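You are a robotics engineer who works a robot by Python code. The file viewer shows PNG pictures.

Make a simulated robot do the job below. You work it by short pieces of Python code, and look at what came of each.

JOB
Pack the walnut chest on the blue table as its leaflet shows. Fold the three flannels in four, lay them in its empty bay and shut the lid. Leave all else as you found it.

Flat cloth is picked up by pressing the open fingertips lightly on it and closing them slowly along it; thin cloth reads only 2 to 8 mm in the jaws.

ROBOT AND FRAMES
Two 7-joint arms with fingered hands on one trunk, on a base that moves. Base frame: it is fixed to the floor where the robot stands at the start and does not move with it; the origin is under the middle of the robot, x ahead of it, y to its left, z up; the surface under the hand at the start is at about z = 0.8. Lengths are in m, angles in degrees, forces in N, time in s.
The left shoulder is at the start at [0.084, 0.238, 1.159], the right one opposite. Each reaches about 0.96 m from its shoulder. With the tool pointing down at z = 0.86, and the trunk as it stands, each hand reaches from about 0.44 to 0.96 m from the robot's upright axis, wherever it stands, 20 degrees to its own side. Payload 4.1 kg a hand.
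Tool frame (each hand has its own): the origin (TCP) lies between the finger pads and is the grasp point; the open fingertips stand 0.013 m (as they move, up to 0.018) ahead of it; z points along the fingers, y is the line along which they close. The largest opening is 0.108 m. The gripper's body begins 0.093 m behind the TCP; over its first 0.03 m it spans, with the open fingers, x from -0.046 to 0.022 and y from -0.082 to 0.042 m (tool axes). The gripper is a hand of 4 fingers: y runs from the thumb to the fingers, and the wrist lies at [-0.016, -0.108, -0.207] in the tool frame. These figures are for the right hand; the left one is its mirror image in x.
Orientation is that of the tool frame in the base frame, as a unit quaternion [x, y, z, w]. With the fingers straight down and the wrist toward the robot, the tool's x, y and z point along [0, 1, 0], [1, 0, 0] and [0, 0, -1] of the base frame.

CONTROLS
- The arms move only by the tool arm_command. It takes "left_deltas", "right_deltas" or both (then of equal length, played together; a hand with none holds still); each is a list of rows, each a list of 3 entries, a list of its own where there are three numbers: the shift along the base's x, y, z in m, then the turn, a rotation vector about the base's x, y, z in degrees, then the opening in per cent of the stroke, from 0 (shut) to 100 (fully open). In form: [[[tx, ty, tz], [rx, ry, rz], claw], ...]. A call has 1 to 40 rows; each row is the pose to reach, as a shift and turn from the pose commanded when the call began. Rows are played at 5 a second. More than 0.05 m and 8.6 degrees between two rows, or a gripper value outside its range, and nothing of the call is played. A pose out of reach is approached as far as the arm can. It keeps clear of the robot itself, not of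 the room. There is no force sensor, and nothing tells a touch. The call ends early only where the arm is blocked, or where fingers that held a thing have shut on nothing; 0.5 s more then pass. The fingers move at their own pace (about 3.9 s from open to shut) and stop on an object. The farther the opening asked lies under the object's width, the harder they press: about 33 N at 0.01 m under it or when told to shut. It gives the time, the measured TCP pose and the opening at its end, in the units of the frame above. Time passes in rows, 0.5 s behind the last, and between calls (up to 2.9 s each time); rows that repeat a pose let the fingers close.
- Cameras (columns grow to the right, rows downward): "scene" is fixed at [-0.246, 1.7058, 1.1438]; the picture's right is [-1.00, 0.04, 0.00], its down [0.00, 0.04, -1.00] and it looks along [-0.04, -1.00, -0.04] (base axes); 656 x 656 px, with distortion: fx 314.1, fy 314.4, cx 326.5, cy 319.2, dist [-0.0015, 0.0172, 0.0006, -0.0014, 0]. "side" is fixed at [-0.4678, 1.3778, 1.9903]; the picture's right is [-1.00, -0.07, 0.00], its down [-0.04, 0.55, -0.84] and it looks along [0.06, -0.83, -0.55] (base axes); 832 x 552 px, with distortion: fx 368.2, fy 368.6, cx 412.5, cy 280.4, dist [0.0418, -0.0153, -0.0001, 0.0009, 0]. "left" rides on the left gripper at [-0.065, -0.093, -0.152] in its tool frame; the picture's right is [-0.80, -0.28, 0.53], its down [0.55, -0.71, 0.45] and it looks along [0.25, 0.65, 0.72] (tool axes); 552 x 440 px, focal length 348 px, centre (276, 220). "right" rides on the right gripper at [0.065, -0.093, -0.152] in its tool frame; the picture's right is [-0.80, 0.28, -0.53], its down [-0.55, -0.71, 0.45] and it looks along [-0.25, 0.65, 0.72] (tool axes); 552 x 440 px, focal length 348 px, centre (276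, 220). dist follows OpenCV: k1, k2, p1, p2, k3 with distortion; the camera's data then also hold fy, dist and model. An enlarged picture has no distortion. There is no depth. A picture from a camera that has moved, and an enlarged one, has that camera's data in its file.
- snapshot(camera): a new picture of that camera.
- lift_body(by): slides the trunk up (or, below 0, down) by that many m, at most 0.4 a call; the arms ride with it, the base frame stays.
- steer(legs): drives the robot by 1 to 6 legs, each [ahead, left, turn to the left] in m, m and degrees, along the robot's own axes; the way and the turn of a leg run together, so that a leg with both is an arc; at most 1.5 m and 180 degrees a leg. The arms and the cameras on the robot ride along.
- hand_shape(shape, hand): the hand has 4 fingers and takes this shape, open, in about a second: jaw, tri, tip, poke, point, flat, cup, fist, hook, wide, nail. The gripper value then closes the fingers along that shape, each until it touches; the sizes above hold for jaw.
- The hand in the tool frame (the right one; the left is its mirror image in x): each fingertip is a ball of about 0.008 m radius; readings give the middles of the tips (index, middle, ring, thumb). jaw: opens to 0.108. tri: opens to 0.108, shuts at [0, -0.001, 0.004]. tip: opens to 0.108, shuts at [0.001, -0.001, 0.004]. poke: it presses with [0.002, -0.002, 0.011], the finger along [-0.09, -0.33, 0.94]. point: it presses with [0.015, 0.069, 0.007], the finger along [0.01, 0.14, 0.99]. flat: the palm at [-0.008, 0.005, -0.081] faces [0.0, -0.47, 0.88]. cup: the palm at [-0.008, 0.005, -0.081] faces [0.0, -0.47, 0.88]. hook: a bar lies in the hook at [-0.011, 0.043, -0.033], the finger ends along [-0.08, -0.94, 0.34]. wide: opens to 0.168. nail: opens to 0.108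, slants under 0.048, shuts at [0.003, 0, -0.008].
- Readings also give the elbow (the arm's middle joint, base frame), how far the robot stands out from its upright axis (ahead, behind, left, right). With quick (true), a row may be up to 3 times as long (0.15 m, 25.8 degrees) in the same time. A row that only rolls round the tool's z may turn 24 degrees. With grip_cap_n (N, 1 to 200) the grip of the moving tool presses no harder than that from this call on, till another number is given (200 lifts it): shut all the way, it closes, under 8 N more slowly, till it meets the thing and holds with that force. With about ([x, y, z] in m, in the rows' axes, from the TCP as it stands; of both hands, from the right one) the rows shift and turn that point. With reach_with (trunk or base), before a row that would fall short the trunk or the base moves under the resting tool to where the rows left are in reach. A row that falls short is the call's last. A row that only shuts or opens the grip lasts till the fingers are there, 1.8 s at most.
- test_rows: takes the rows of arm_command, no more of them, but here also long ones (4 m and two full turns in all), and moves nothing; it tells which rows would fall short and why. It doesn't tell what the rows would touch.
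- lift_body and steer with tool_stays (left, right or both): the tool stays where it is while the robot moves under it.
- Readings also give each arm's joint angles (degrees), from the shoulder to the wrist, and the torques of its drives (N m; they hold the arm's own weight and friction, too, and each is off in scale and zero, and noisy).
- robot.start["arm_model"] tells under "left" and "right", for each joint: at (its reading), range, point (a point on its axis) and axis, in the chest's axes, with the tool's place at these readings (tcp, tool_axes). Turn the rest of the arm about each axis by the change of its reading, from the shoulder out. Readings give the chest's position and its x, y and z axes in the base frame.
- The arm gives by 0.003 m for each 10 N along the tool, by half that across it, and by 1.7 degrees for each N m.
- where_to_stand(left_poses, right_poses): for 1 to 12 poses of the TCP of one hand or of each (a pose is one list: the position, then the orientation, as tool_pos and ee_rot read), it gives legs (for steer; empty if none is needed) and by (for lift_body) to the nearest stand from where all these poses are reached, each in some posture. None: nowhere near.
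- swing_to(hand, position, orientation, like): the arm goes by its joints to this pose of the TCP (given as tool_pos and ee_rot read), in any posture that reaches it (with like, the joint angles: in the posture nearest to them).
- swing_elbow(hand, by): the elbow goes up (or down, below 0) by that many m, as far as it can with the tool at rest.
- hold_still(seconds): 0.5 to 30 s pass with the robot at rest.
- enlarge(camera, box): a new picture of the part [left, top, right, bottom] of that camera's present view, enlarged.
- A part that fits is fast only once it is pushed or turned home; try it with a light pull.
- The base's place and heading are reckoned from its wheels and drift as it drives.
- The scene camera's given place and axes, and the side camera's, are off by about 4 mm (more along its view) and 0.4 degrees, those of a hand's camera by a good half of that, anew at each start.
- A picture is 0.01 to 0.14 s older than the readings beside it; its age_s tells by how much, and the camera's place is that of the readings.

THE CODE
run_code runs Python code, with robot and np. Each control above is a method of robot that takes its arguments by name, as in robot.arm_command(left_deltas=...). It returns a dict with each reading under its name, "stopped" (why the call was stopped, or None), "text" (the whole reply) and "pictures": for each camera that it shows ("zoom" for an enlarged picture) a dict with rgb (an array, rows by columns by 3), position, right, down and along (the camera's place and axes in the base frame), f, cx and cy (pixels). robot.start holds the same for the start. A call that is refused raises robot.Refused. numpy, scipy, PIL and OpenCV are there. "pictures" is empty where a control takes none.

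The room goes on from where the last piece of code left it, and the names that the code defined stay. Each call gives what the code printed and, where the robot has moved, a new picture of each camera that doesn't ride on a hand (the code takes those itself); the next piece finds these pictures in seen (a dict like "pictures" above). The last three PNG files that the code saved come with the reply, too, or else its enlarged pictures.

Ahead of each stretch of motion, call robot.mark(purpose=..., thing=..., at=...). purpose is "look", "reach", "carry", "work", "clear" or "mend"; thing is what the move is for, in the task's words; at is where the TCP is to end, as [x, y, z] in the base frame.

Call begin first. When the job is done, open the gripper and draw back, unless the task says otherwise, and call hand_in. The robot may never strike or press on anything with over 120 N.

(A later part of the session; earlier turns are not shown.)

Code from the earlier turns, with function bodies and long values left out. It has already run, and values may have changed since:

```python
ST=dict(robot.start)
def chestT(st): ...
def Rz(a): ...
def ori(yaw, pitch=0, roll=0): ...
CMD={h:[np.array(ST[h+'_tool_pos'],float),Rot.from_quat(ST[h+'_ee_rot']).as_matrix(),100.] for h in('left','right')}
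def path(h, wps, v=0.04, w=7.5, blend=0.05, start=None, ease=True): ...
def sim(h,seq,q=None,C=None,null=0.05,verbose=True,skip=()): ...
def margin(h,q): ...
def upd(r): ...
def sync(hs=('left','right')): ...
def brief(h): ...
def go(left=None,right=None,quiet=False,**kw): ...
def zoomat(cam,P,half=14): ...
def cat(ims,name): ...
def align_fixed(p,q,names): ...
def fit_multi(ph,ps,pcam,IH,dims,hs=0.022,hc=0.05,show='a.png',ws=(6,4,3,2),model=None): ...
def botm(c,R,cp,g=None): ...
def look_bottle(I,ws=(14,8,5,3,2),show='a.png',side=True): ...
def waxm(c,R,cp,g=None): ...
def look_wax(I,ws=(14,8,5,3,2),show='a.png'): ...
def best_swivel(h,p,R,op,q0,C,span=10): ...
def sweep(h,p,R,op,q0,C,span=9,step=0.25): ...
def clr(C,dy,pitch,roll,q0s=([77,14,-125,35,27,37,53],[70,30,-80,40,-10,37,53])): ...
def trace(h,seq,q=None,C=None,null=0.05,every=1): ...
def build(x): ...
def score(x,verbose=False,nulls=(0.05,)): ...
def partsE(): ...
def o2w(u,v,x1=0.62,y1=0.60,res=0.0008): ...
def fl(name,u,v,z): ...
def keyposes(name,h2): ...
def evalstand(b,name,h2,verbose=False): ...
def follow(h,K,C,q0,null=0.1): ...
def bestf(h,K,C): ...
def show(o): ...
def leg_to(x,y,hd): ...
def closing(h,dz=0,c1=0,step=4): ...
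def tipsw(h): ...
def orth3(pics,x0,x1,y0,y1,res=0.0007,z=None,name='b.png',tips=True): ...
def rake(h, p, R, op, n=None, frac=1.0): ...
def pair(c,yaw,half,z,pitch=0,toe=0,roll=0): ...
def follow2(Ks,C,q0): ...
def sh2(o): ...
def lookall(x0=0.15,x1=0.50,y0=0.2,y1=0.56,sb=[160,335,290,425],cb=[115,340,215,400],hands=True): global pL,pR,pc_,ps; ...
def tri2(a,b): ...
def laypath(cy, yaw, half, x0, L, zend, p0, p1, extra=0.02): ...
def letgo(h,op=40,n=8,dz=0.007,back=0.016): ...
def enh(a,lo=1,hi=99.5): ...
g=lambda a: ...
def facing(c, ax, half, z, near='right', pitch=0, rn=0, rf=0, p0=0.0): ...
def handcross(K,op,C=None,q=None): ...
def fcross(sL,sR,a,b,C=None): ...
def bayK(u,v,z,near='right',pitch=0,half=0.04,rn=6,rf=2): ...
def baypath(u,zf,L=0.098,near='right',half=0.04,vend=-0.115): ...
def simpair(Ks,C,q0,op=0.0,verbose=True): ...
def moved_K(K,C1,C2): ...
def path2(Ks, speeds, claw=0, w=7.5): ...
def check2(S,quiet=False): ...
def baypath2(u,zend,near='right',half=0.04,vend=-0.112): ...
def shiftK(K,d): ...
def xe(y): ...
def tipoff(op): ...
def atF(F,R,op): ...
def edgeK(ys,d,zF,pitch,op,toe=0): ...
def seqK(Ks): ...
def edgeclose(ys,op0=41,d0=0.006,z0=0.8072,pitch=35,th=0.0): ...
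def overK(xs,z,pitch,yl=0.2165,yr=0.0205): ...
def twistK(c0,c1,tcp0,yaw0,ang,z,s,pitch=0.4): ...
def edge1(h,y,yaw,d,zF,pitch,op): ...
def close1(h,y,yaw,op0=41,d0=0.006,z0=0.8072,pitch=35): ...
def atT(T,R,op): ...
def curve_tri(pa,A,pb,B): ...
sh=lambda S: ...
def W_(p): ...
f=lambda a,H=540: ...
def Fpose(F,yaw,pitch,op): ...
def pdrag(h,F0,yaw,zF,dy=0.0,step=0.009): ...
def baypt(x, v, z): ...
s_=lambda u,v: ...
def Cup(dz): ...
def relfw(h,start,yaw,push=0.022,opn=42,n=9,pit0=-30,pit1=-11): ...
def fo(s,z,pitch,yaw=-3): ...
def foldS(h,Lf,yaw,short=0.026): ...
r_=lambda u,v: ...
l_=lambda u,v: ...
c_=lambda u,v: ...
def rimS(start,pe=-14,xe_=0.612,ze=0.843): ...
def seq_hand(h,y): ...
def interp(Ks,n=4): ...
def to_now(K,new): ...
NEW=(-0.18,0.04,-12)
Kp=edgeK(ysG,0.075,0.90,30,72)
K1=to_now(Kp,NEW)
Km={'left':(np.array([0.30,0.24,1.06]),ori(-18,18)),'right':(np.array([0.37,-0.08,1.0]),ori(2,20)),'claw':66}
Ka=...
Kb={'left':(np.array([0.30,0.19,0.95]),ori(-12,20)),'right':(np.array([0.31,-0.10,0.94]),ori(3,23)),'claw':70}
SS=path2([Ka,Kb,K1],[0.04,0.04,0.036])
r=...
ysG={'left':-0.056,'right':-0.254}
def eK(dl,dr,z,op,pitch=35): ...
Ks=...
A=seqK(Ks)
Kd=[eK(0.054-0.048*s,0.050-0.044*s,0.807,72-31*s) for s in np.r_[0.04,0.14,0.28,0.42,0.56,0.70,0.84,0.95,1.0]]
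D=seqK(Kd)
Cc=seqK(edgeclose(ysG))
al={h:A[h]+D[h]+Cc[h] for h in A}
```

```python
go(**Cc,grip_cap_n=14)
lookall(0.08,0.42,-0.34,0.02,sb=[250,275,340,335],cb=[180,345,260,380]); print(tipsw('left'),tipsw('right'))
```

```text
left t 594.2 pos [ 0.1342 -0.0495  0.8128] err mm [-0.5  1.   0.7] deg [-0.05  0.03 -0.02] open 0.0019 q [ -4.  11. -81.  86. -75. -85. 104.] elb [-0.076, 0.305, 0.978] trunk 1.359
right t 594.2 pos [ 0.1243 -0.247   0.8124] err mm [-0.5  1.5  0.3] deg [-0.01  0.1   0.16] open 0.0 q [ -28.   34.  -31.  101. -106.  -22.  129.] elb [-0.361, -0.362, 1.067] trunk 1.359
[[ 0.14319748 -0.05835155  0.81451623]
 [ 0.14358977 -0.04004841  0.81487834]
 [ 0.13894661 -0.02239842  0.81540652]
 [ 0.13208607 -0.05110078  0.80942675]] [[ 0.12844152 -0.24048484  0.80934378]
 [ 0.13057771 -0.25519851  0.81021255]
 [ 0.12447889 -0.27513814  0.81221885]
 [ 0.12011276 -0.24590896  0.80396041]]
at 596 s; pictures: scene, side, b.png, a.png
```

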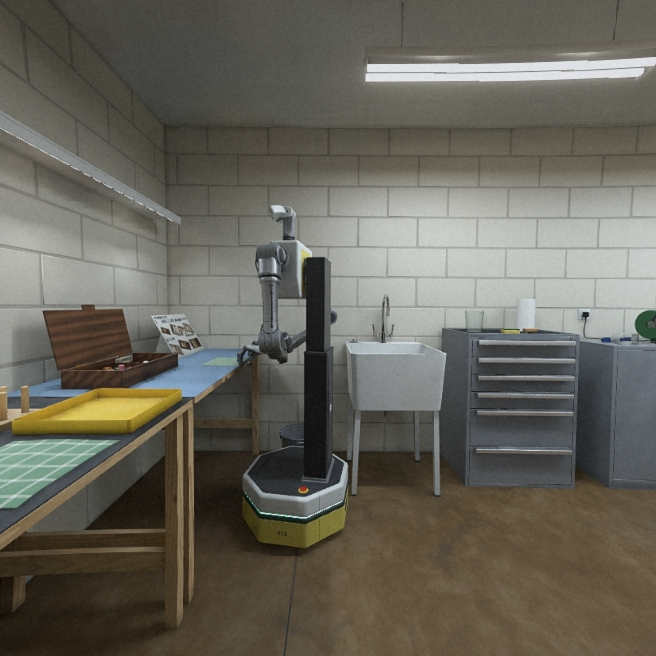

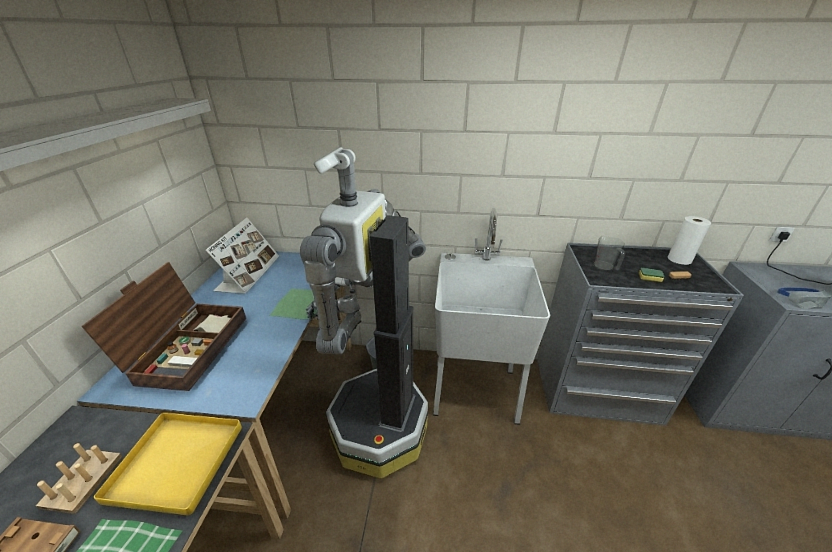

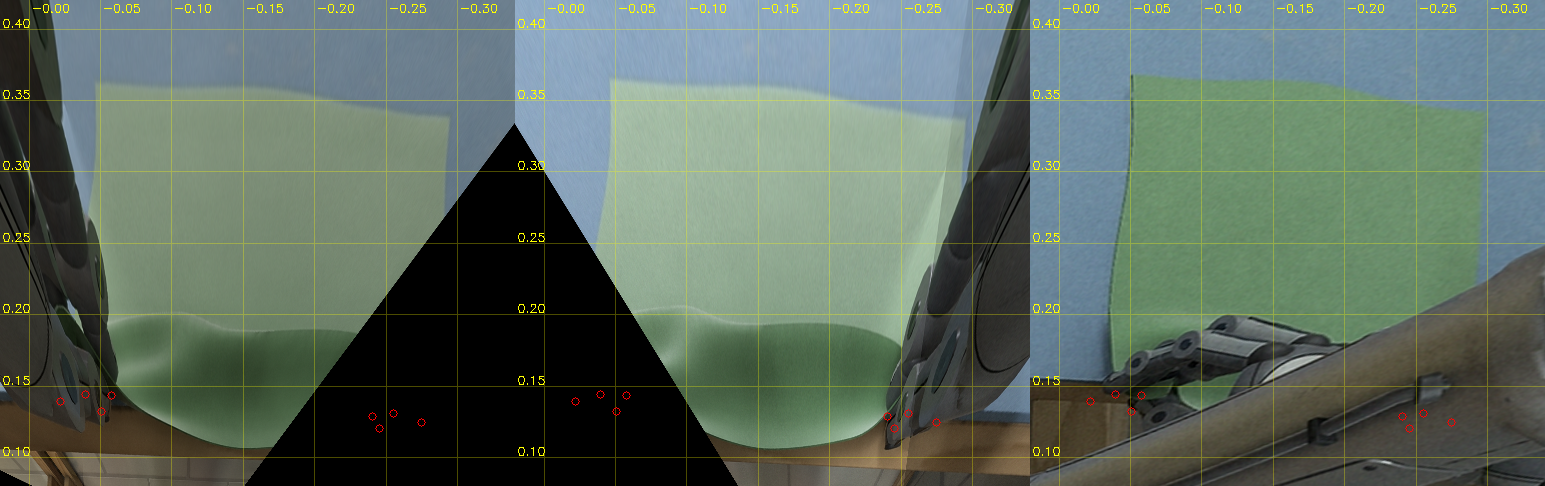

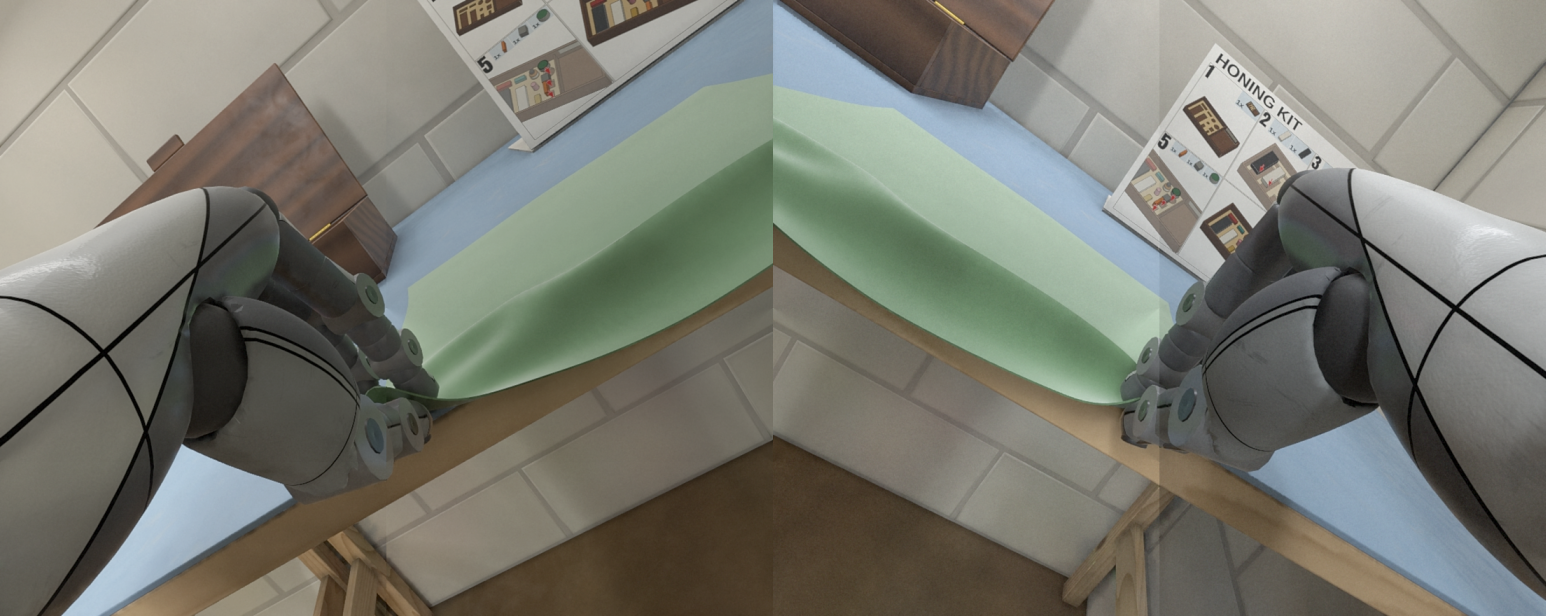

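```python
PL0=CMD['left'][0][:2].copy(); PR0=CMD['right'][0][:2].copy(); PL1=np.array([0.330,-0.0705]); PR1=np.array([0.311,-0.2680])
def fK(s,z,p,yaw): return {'left':(np.r_[PL0+(PL1-PL0)*s,z],ori(yaw,p)),'right':(np.r_[PR0+(PR1-PR0)*s,z],ori(yaw,p)),'claw':0}
Ks=[fK(0.05,0.85,32,-3),fK(0.28,0.884,22,-4),fK(0.55,0.888,10,-5),fK(0.81,0.864,-2,-5.5),fK(0.96,0.835,-12,-5.5),fK(1.0,0.824,-20,-5.5)]
SS=path2(Ks,[0.018,0.025,0.025,0.024,0.016,0.012],w=7); print(len(SS['left']))
if check2(SS):
    robot.mark(purpose='work',thing='green flannel',at=[0.311,-0.268,0.824])
    go(**SS)
    lookall(0.16,0.42,-0.34,0.0,sb=[250,275,330,335],cb=[180,345,250,380])
```

```text
15
left 15 rows ikerr 0.0 q [ 20.  -1. -41.  87.  -1. -91.  53.] elbow [0.07 0.19 1.01] {'table': (0.009, 'fi', 14)}
right 15 rows ikerr 0.0 q [ 26.  37. -52. 100.  30. -75.  50.] elbow [-0.02 -0.44  1.08] {'table': (0.009, 'fi', 14)}
cross 0.026 ('cam', 'cam', 1) margins 22 20 every row is in reach
left t 599.3 pos [ 0.33   -0.0695  0.8244] err mm [0.  1.  0.4] deg [0.07 0.05 0.3 ] open 0.0015 q [ 26.  10. -54.  92.  11. -91.  68.] elb [0.133, 0.245, 1.025] trunk 1.358
right t 599.3 pos [ 0.3111 -0.2663  0.8247] err mm [0.1 1.7 0.7] deg [-0.24  0.23  0.36] open 0.0 q [ 24.  35. -49. 102.  28. -78.  48.] elb [-0.028, -0.43, 1.072] trunk 1.358
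at 600 s; pictures: scene, side, b.png, a.png, c.png
```

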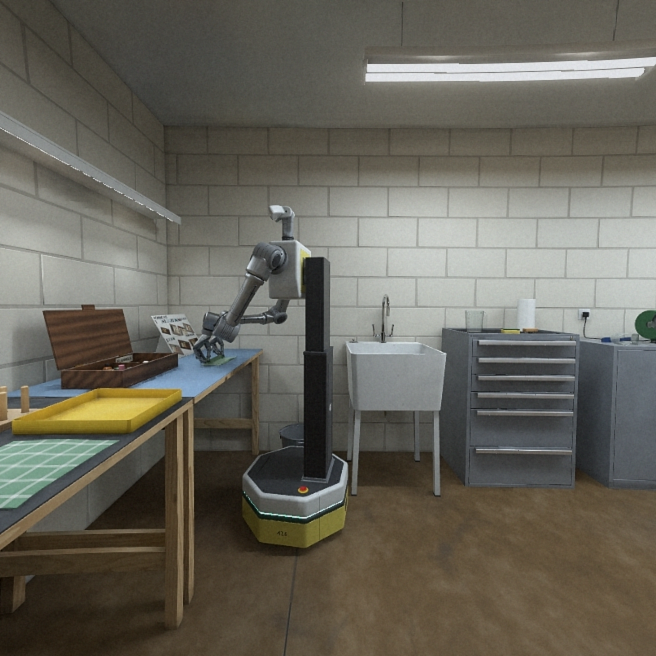

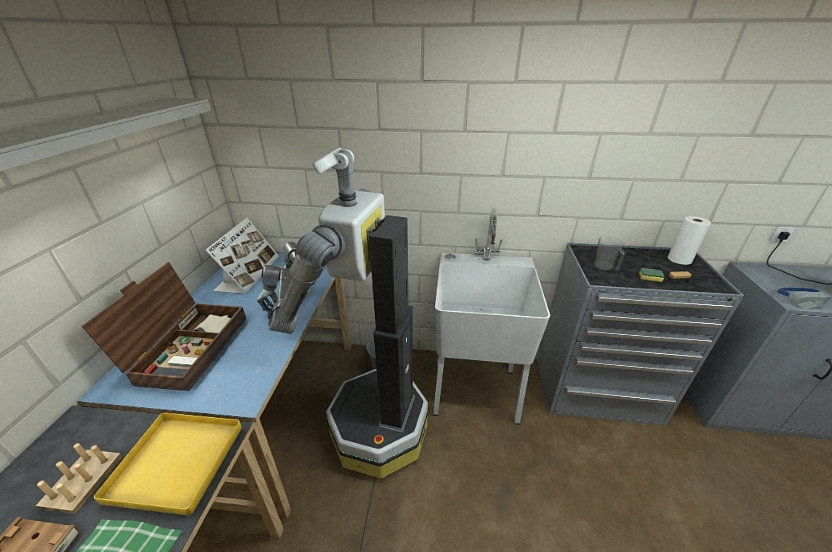

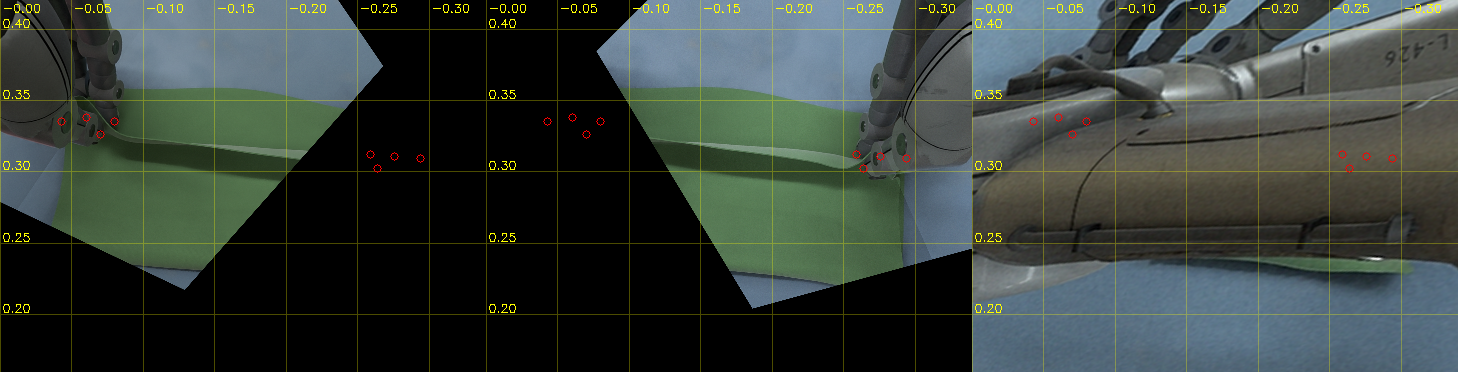

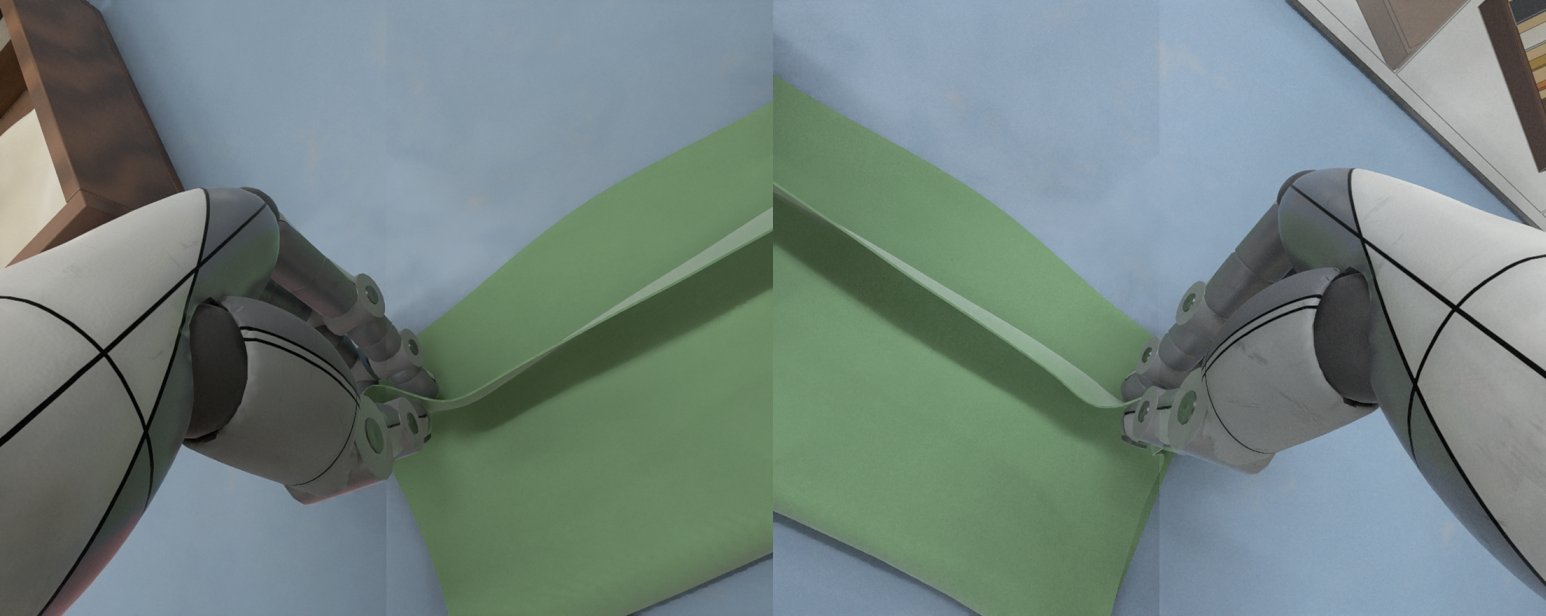

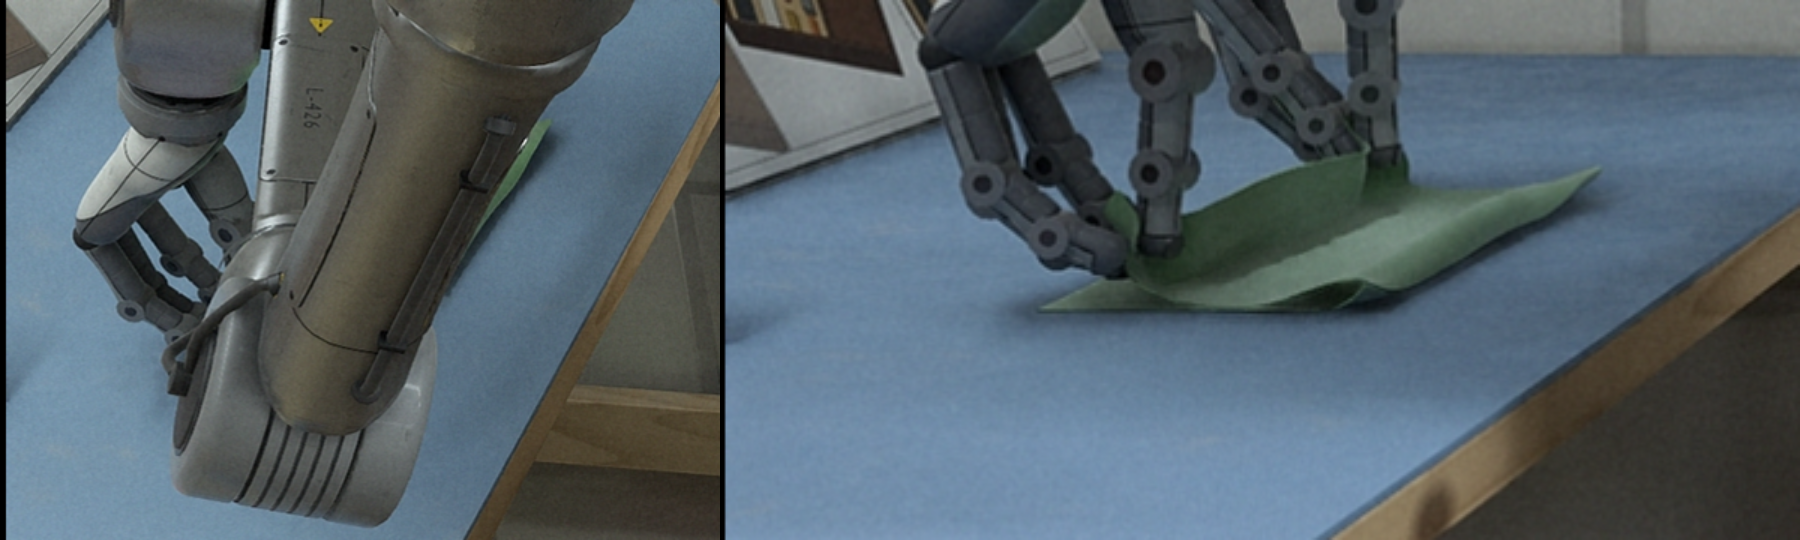

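```python
O={h:relfw(h,CMD[h],-5.5,push=0.022,opn=42,pit0=-20,pit1=-8) for h in('left','right')}
U={h:path(h,[(O[h][-1][0]+[0,0,0.05],ori(-5.5,-2),62,0.02)],start=list(O[h][-1])) for h in O}
SS={h:O[h]+U[h] for h in O}
if check2(SS):
    robot.mark(purpose='clear',thing='green flannel',at=[round(float(v),3) for v in U['right'][-1][0]])
    go(**SS)
    lookall(0.16,0.42,-0.34,0.0,sb=[250,275,330,335],cb=[180,345,250,380])
```

```text
left 14 rows ikerr 0.0 q [ 30.  15. -61.  96.  -1. -86.  76.] elbow [0.16 0.26 1.04] {'front': (0.039, 'fr', 10), 'rightw': (0.039, 'fr', 10), 'table': (0.003, 'fm', 7)}
right 14 rows ikerr 0.0 q [ 22.  37. -49. 106.  13. -68.  53.] elbow [-0.04 -0.44  1.07] {'table': (0.003, 'fm', 7)}
cross 0.026 ('cam', 'cam', 8) margins 26 38 every row is in reach
left t 603.6 pos [ 0.3737 -0.0737  0.8696] err mm [-0.4  1.  -0. ] deg [-0.09  0.11  0.31] open 0.0655 q [ 27.  12. -58.  96.  -4. -87.  72.] elb [0.139, 0.259, 1.028] trunk 1.359
right t 603.6 pos [ 0.3542 -0.2705  0.8707] err mm [-0.9  1.7  1.1] deg [-0.16  0.2   0.24] open 0.0663 q [ 20.  36. -47. 107.  13. -69.  51.] elb [-0.049, -0.435, 1.068] trunk 1.359
at 604 s; pictures: scene, side, b.png, a.png, c.png
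```

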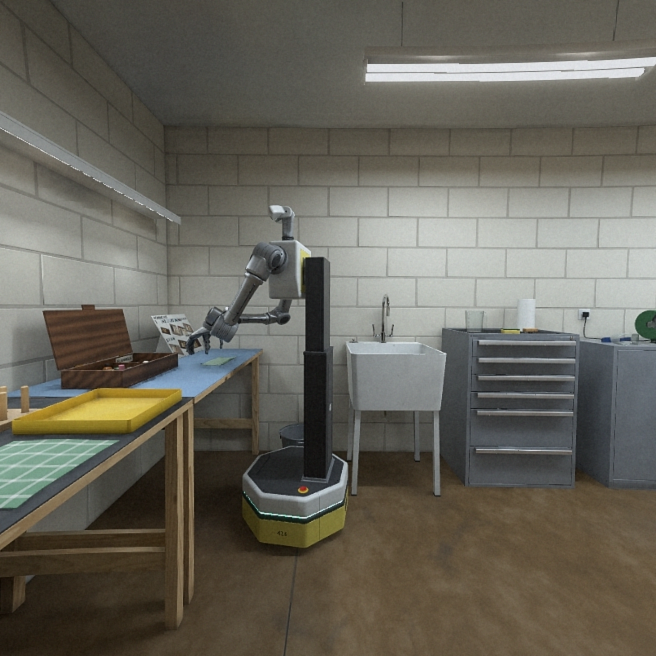

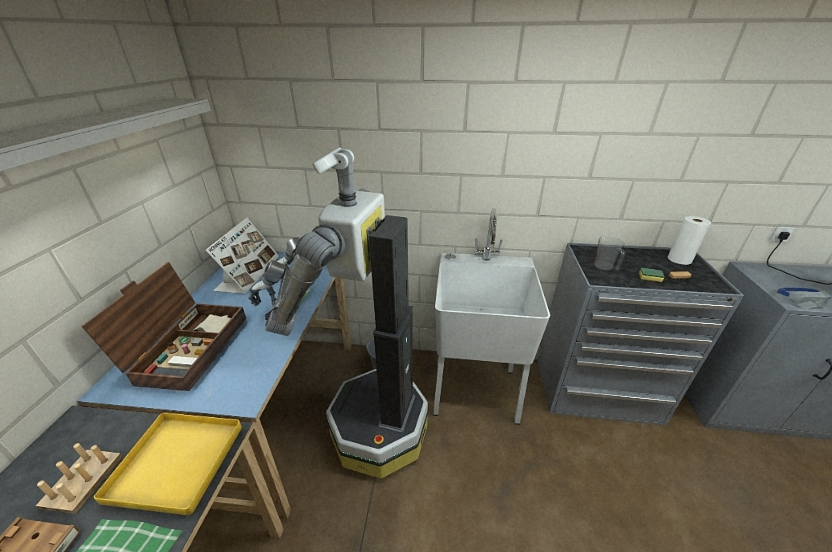

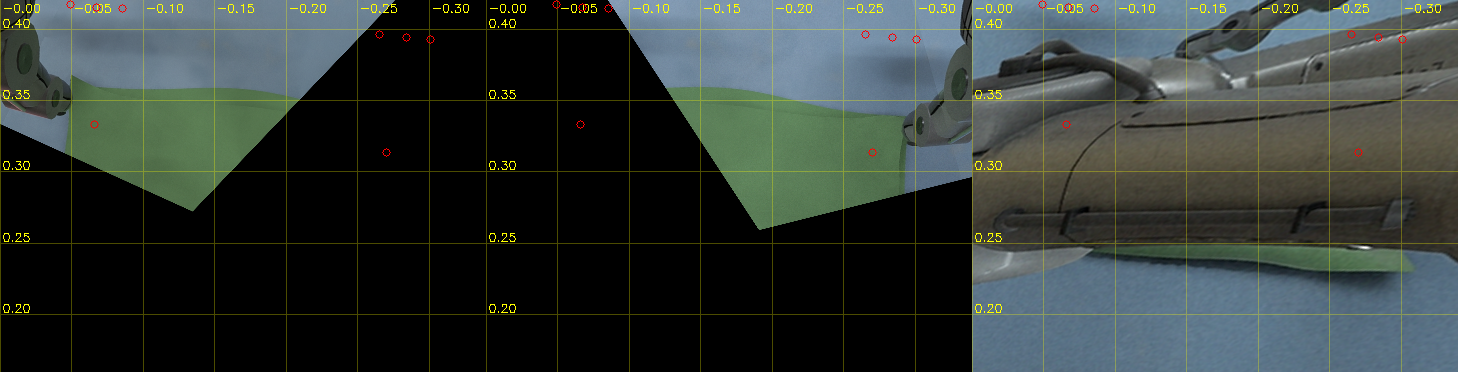

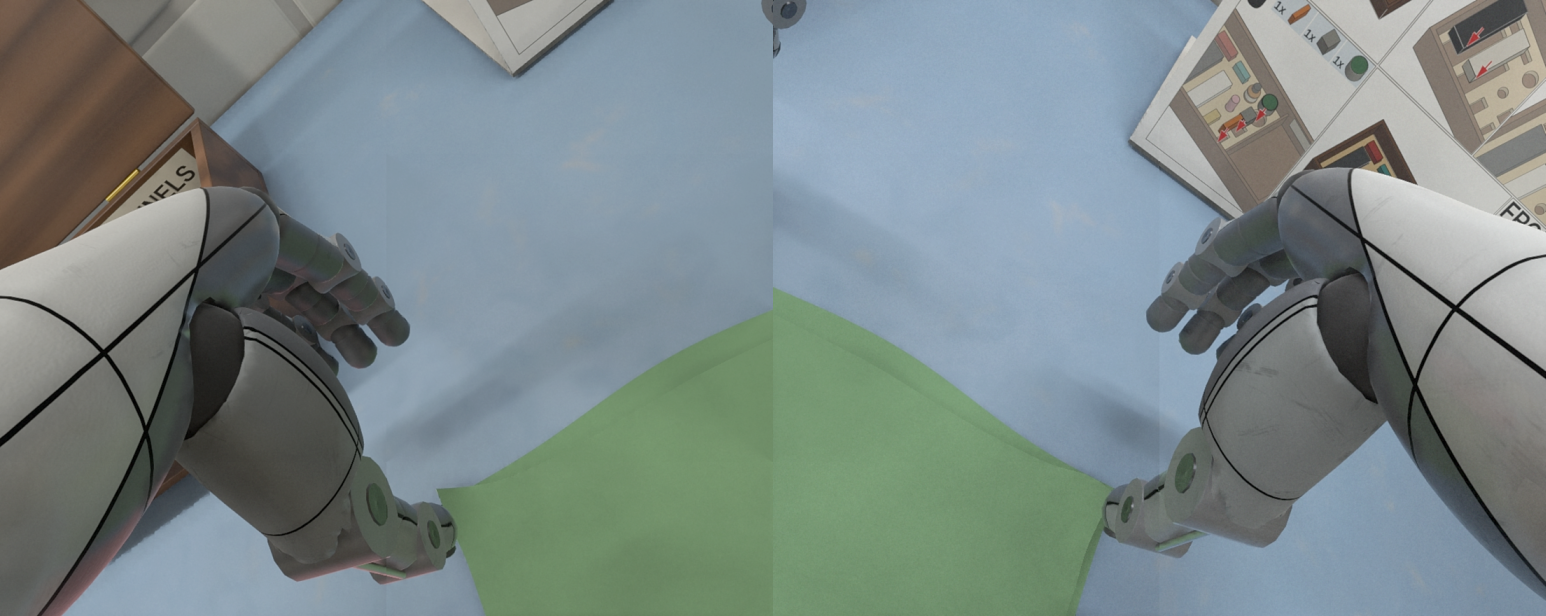

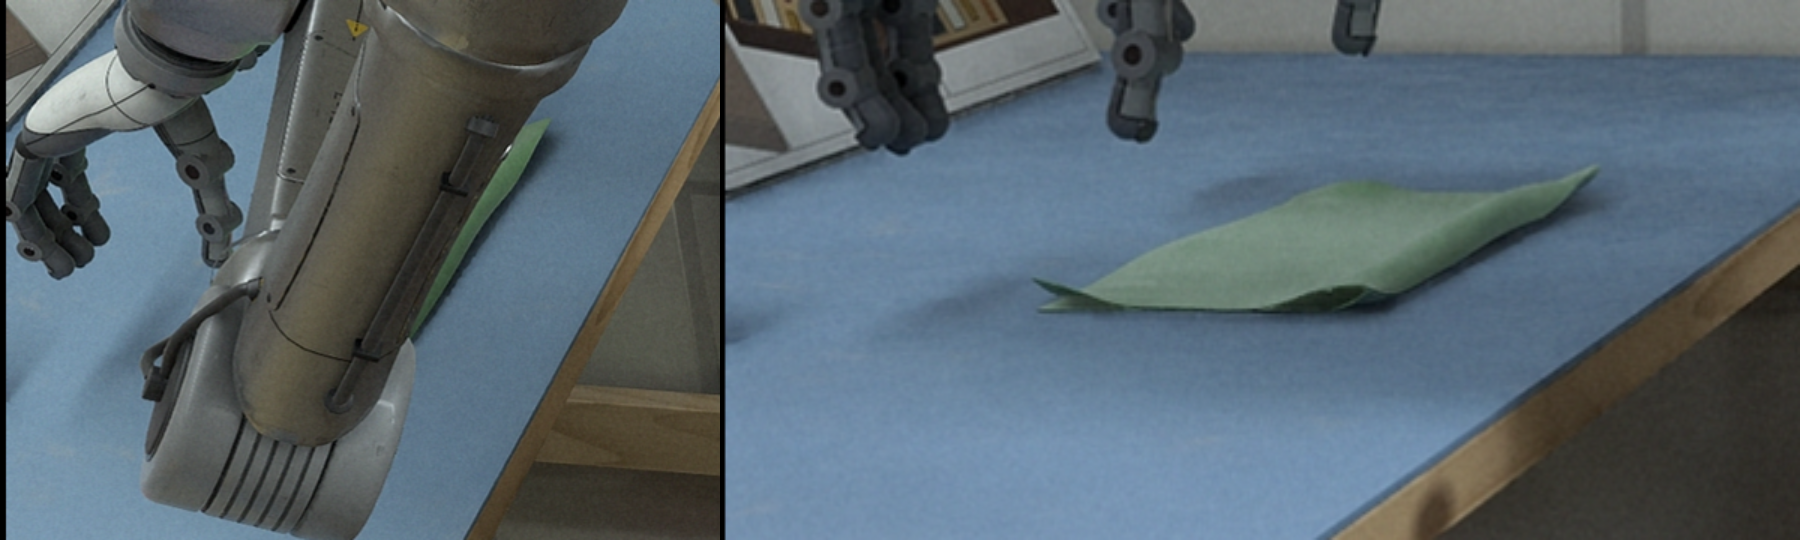

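```python
C=chestT(ST); qL=np.radians(ST['left_joint angles'])
for yy in(-0.165,-0.13,-0.09):
    K=[(CMD['left'][0],CMD['left'][1]),(np.array([0.286,-0.165,0.8122]),ori(-92,1.8)),(np.array([0.275,(yy-0.165)/2,0.8122]),ori(-40,1.8)),(np.array([0.262,yy,0.8122]),ori(10,1.8))]
    K+=[edge1('left',yy-0.005,-3,0.012,0.85,35,45)[:2],edge1('left',yy-0.005,-3,0.006,0.807,35,41)[:2],(np.array([0.19,yy,0.884]),ori(-3,22)),(np.array([0.29,yy,0.866]),ori(-3,0)),(np.array([0.325,yy,0.828]),ori(-3,-30))]
    K+=[(np.array([0.39,0.04,1.0]),ori(-3,30)),(np.array([0.48,0.066,0.907]),ori(-3,-10)),(np.array([0.62,0.062,0.845]),ori(-3,-16)),(np.array([0.6,0.07,0.95]),ori(-3,10)),(np.array([0.785,0.19,1.18]),ori(-3,10)),(np.array([0.785,0.19,1.125]),ori(-3,10)),(np.array([0.56,0.2,1.07]),ori(-3,35)),(np.array([0.465,0.207,0.88]),ori(-3,58))]
    qs=sim('left',interp(K,8),q=qL,C=C,verbose=False); print(yy,[round(margin('left',q)) for q in qs[7::8]],'elbow',[round(np.degrees(q[3])) for q in qs[7::8]])
```

```text
-0.165 [45, 32, 14, 18, 16, 14, 14, 18, 26, 30, 39, 49, 51, 49, 34, 35] elbow [91, 92, 76, 73, 64, 88, 86, 70, 118, 96, 41, 84, 53, 51, 110, 79]
-0.13 [45, 34, 18, 23, 20, 18, 16, 19, 26, 28, 37, 48, 50, 48, 34, 34] elbow [91, 94, 82, 79, 70, 94, 92, 76, 118, 95, 40, 84, 52, 50, 110, 80]
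-0.09 [45, 37, 21, 28, 26, 22, 19, 18, 27, 27, 36, 46, 50, 47, 34, 33] elbow [91, 97, 89, 85, 76, 100, 98, 82, 117, 95, 39, 83, 52, 49, 110, 80]
at 604 s; pictures: none, as the robot has not moved
```

```python
c0=np.array([0.290,-0.165]); c1=np.array([0.262,-0.125]); tcp0=np.array([0.287,-0.165]); yaw0=-92
RK=(np.array([0.30,-0.385,0.92]),ori(18,5))
Ks=[{'left':(np.array([0.33,-0.105,0.875]),ori(-48,1.8)),'right':(np.array([0.32,-0.35,0.905]),ori(8,3)),'claw':{'left':92,'right':62}},
    {'left':(np.r_[tcp0,0.85],ori(yaw0,1.8)),'right':RK,'claw':{'left':100,'right':62}},
    {'left':(np.r_[tcp0,0.8122],ori(yaw0,1.8)),'right':RK,'claw':{'left':100,'right':62}}]
SS=path2(Ks,[0.03,0.03,0.012]); n1=len(SS['left'])
ss=np.linspace(0,1,17)[1:]; ss=0.3*ss*ss*(3-2*ss)+0.7*ss
TW=[(*twistK(c0,c1,tcp0,yaw0,101,0.8122,s,1.8),100.) for s in ss]
print(n1,len(TW),TW[-1][0]); check2({'left':SS['left']+TW,'right':SS['right']+[SS['right'][-1]]*len(TW)})
```

```text
17 16 [ 0.26257243 -0.12794488  0.8122    ]
left 33 rows ikerr 0.0 q [ 12.  -5. -60.  83. -31. -89.  84.] elbow [0.01 0.18 0.99] {'table': (-0.001, 'th', 16)}
right 33 rows ikerr 0.0 q [ 16.  64. -45. 115.  37. -39.  27.] elbow [-0.13 -0.55  1.18] {}
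cross 0.033 ('cam', 'cam', 0) margins 18 29 every row is in reach
at 604 s; pictures: scene, side
```

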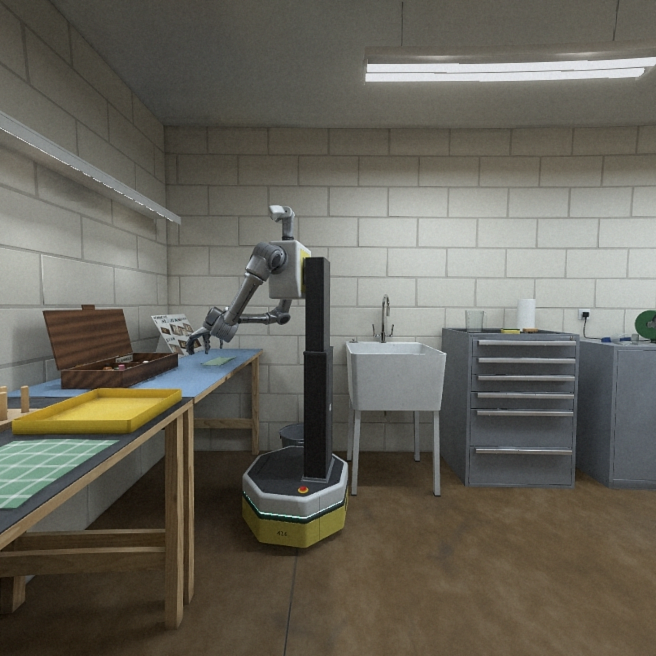

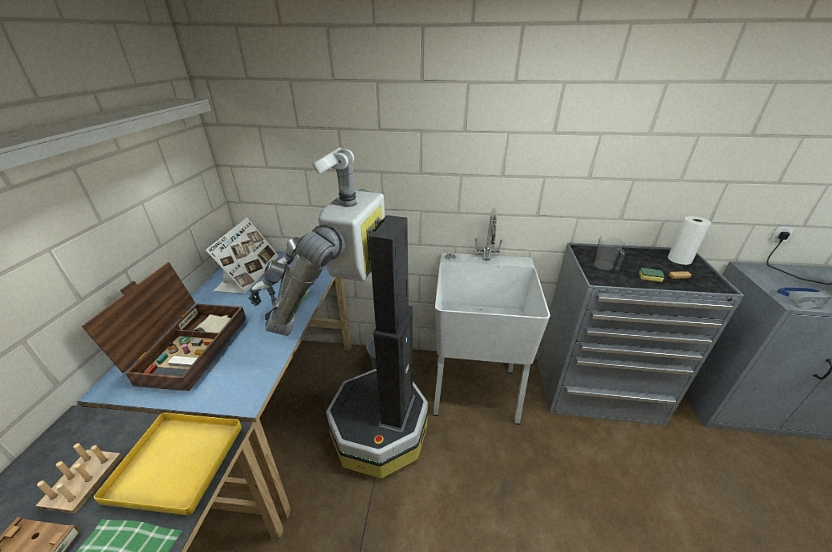

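```python
robot.mark(purpose='reach',thing='green flannel',at=[0.287,-0.165,0.812])
go(**SS)
robot.mark(purpose='work',thing='green flannel',at=[round(float(v),3) for v in TW[-1][0]])
go(left=TW[:9])
lookall(0.10,0.46,-0.32,0.02,sb=[250,275,330,335],cb=[180,345,250,380])
```

```text
left t 607.3 pos [ 0.2873 -0.1645  0.8134] err mm [0.3 0.5 1.2] deg [ 0.19 -0.15  0.17] open 0.1057 q [ 47.  22. -84.  92.  45. -37.   6.] elb [0.246, 0.274, 1.118] trunk 1.359
right t 607.3 pos [ 0.2994 -0.3833  0.9202] err mm [-0.6  1.7  0.2] deg [-0.24  0.12 -0.  ] open 0.0665 q [ 15.  64. -45. 116.  36. -39.  28.] elb [-0.132, -0.551, 1.187] trunk 1.359
left t 609.5 pos [ 0.2727 -0.1433  0.8133] err mm [0.3 1.4 1.1] deg [-0.19  0.08  0.2 ] open 0.1035 q [ 19.   9. -66.  94. -10. -68.  55.] elb [0.079, 0.256, 1.001] trunk 1.359
at 609 s; pictures: scene, side, b.png, a.png, c.png
```

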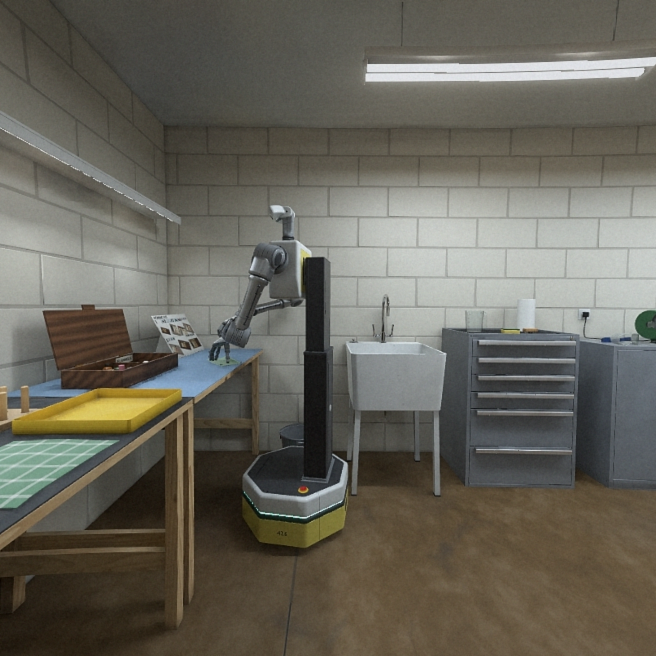

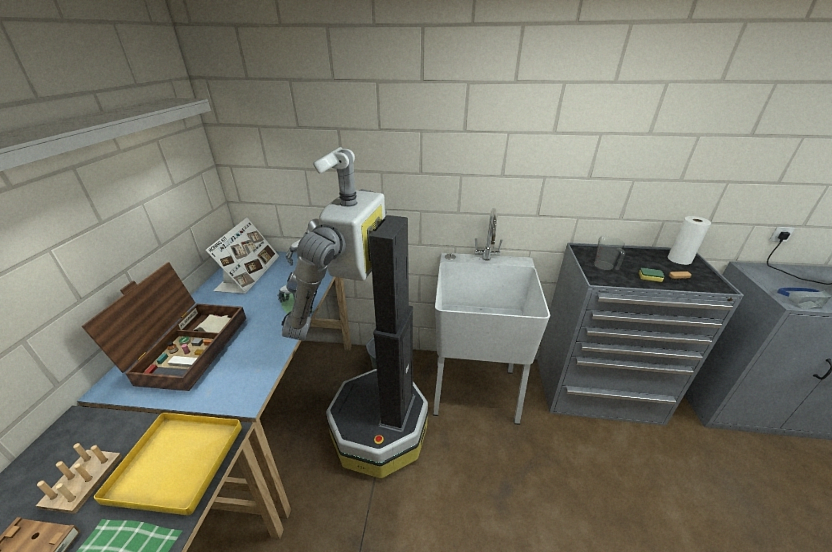

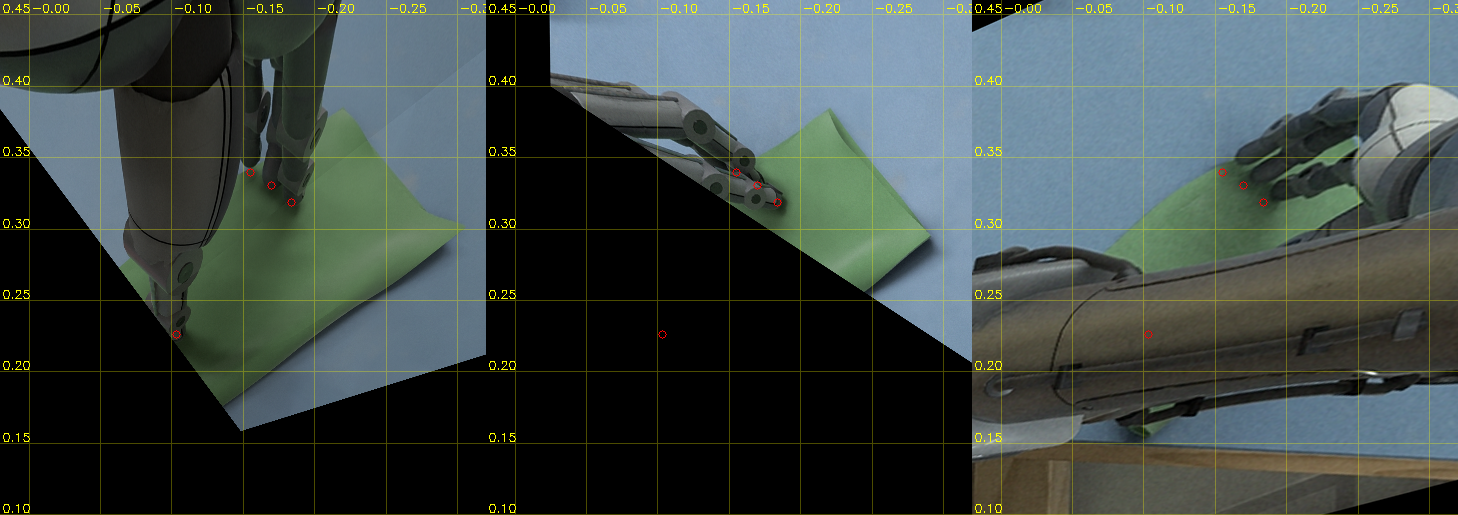

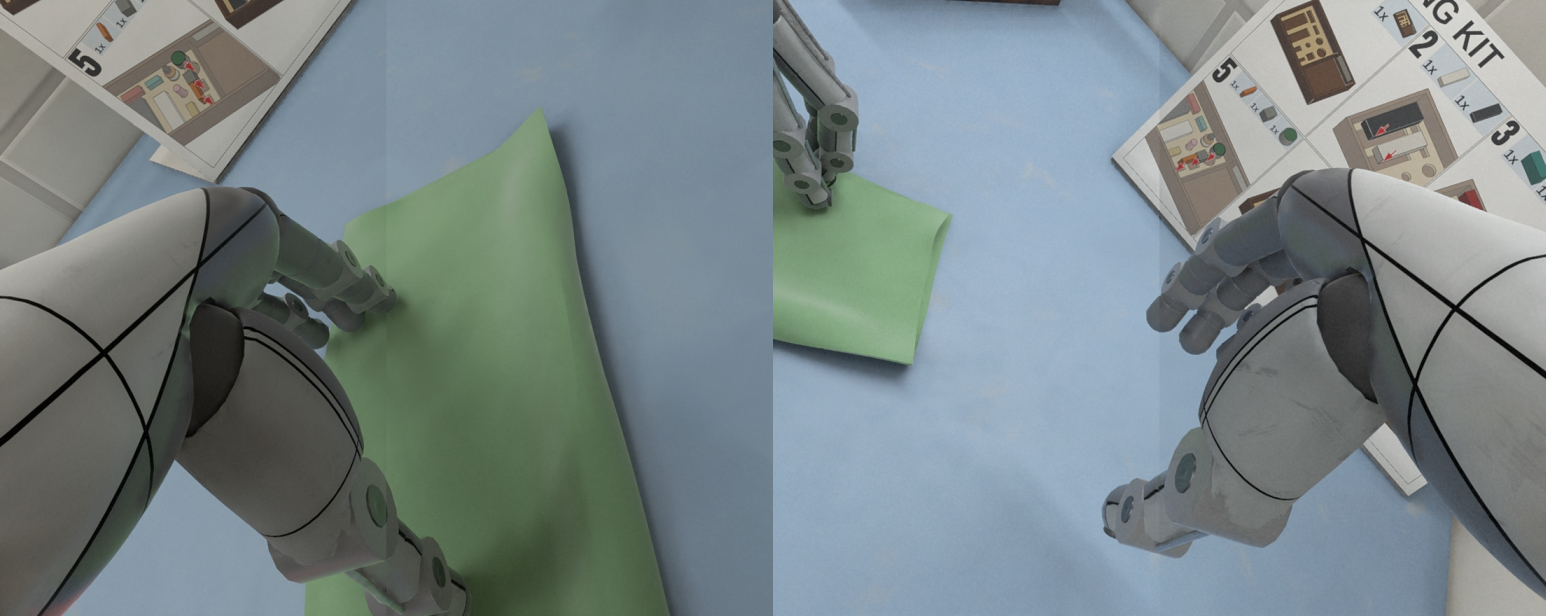

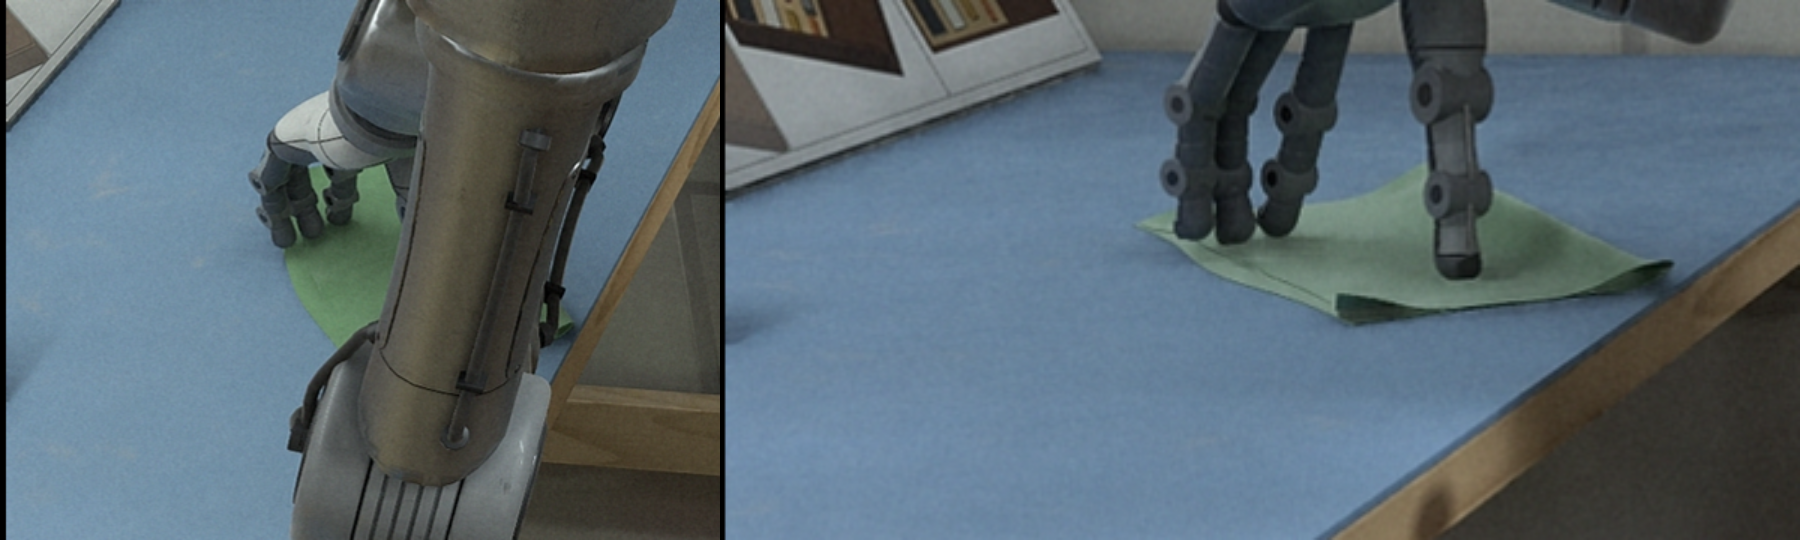

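```python
c0=np.array([0.263,-0.156]); c1=np.array([0.259,-0.125]); yaw0=-61; tcp0=c0+np.array([-0.003,-0.002])
p,R,_=CMD['left']
A=path('left',[(p+[0,0,0.016],R,100,0.012),(np.r_[tcp0,0.829],ori(yaw0,1.8),100,0.02),(np.r_[tcp0,0.8122],ori(yaw0,1.8),100,0.009)])
ss=np.linspace(0,1,12)[1:]; ss=0.3*ss*ss*(3-2*ss)+0.7*ss
TW=[(*twistK(c0,c1,tcp0,yaw0,65,0.8122,s,1.8),100.) for s in ss]
if check2({'left':A+TW,'right':[tuple(CMD['right'])]*len(A+TW)}):
    go(left=A+TW)
    lookall(0.08,0.44,-0.28,0.02,sb=[250,275,330,335],cb=[185,345,255,380])
```

```text
left 20 rows ikerr 0.0 q [ 12.  -3. -61.  85. -30. -86.  81.] elbow [0.01 0.19 0.99] {'table': (-0.001, 'th', 8)}
right 20 rows ikerr 0.0 q [ 16.  64. -45. 115.  36. -38.  28.] elbow [-0.13 -0.55  1.19] {}
cross 0.142 ('cam', 'cam', 19) margins 20 29 every row is in reach
left t 614.0 pos [ 0.2593 -0.1272  0.8131] err mm [-0.2  1.4  0.9] deg [-0.23  0.01  0.45] open 0.1055 q [ 14.  -1. -65.  87. -26. -89.  85.] elb [0.034, 0.2, 0.992] trunk 1.359
at 614 s; pictures: scene, side, b.png, a.png, c.png
```

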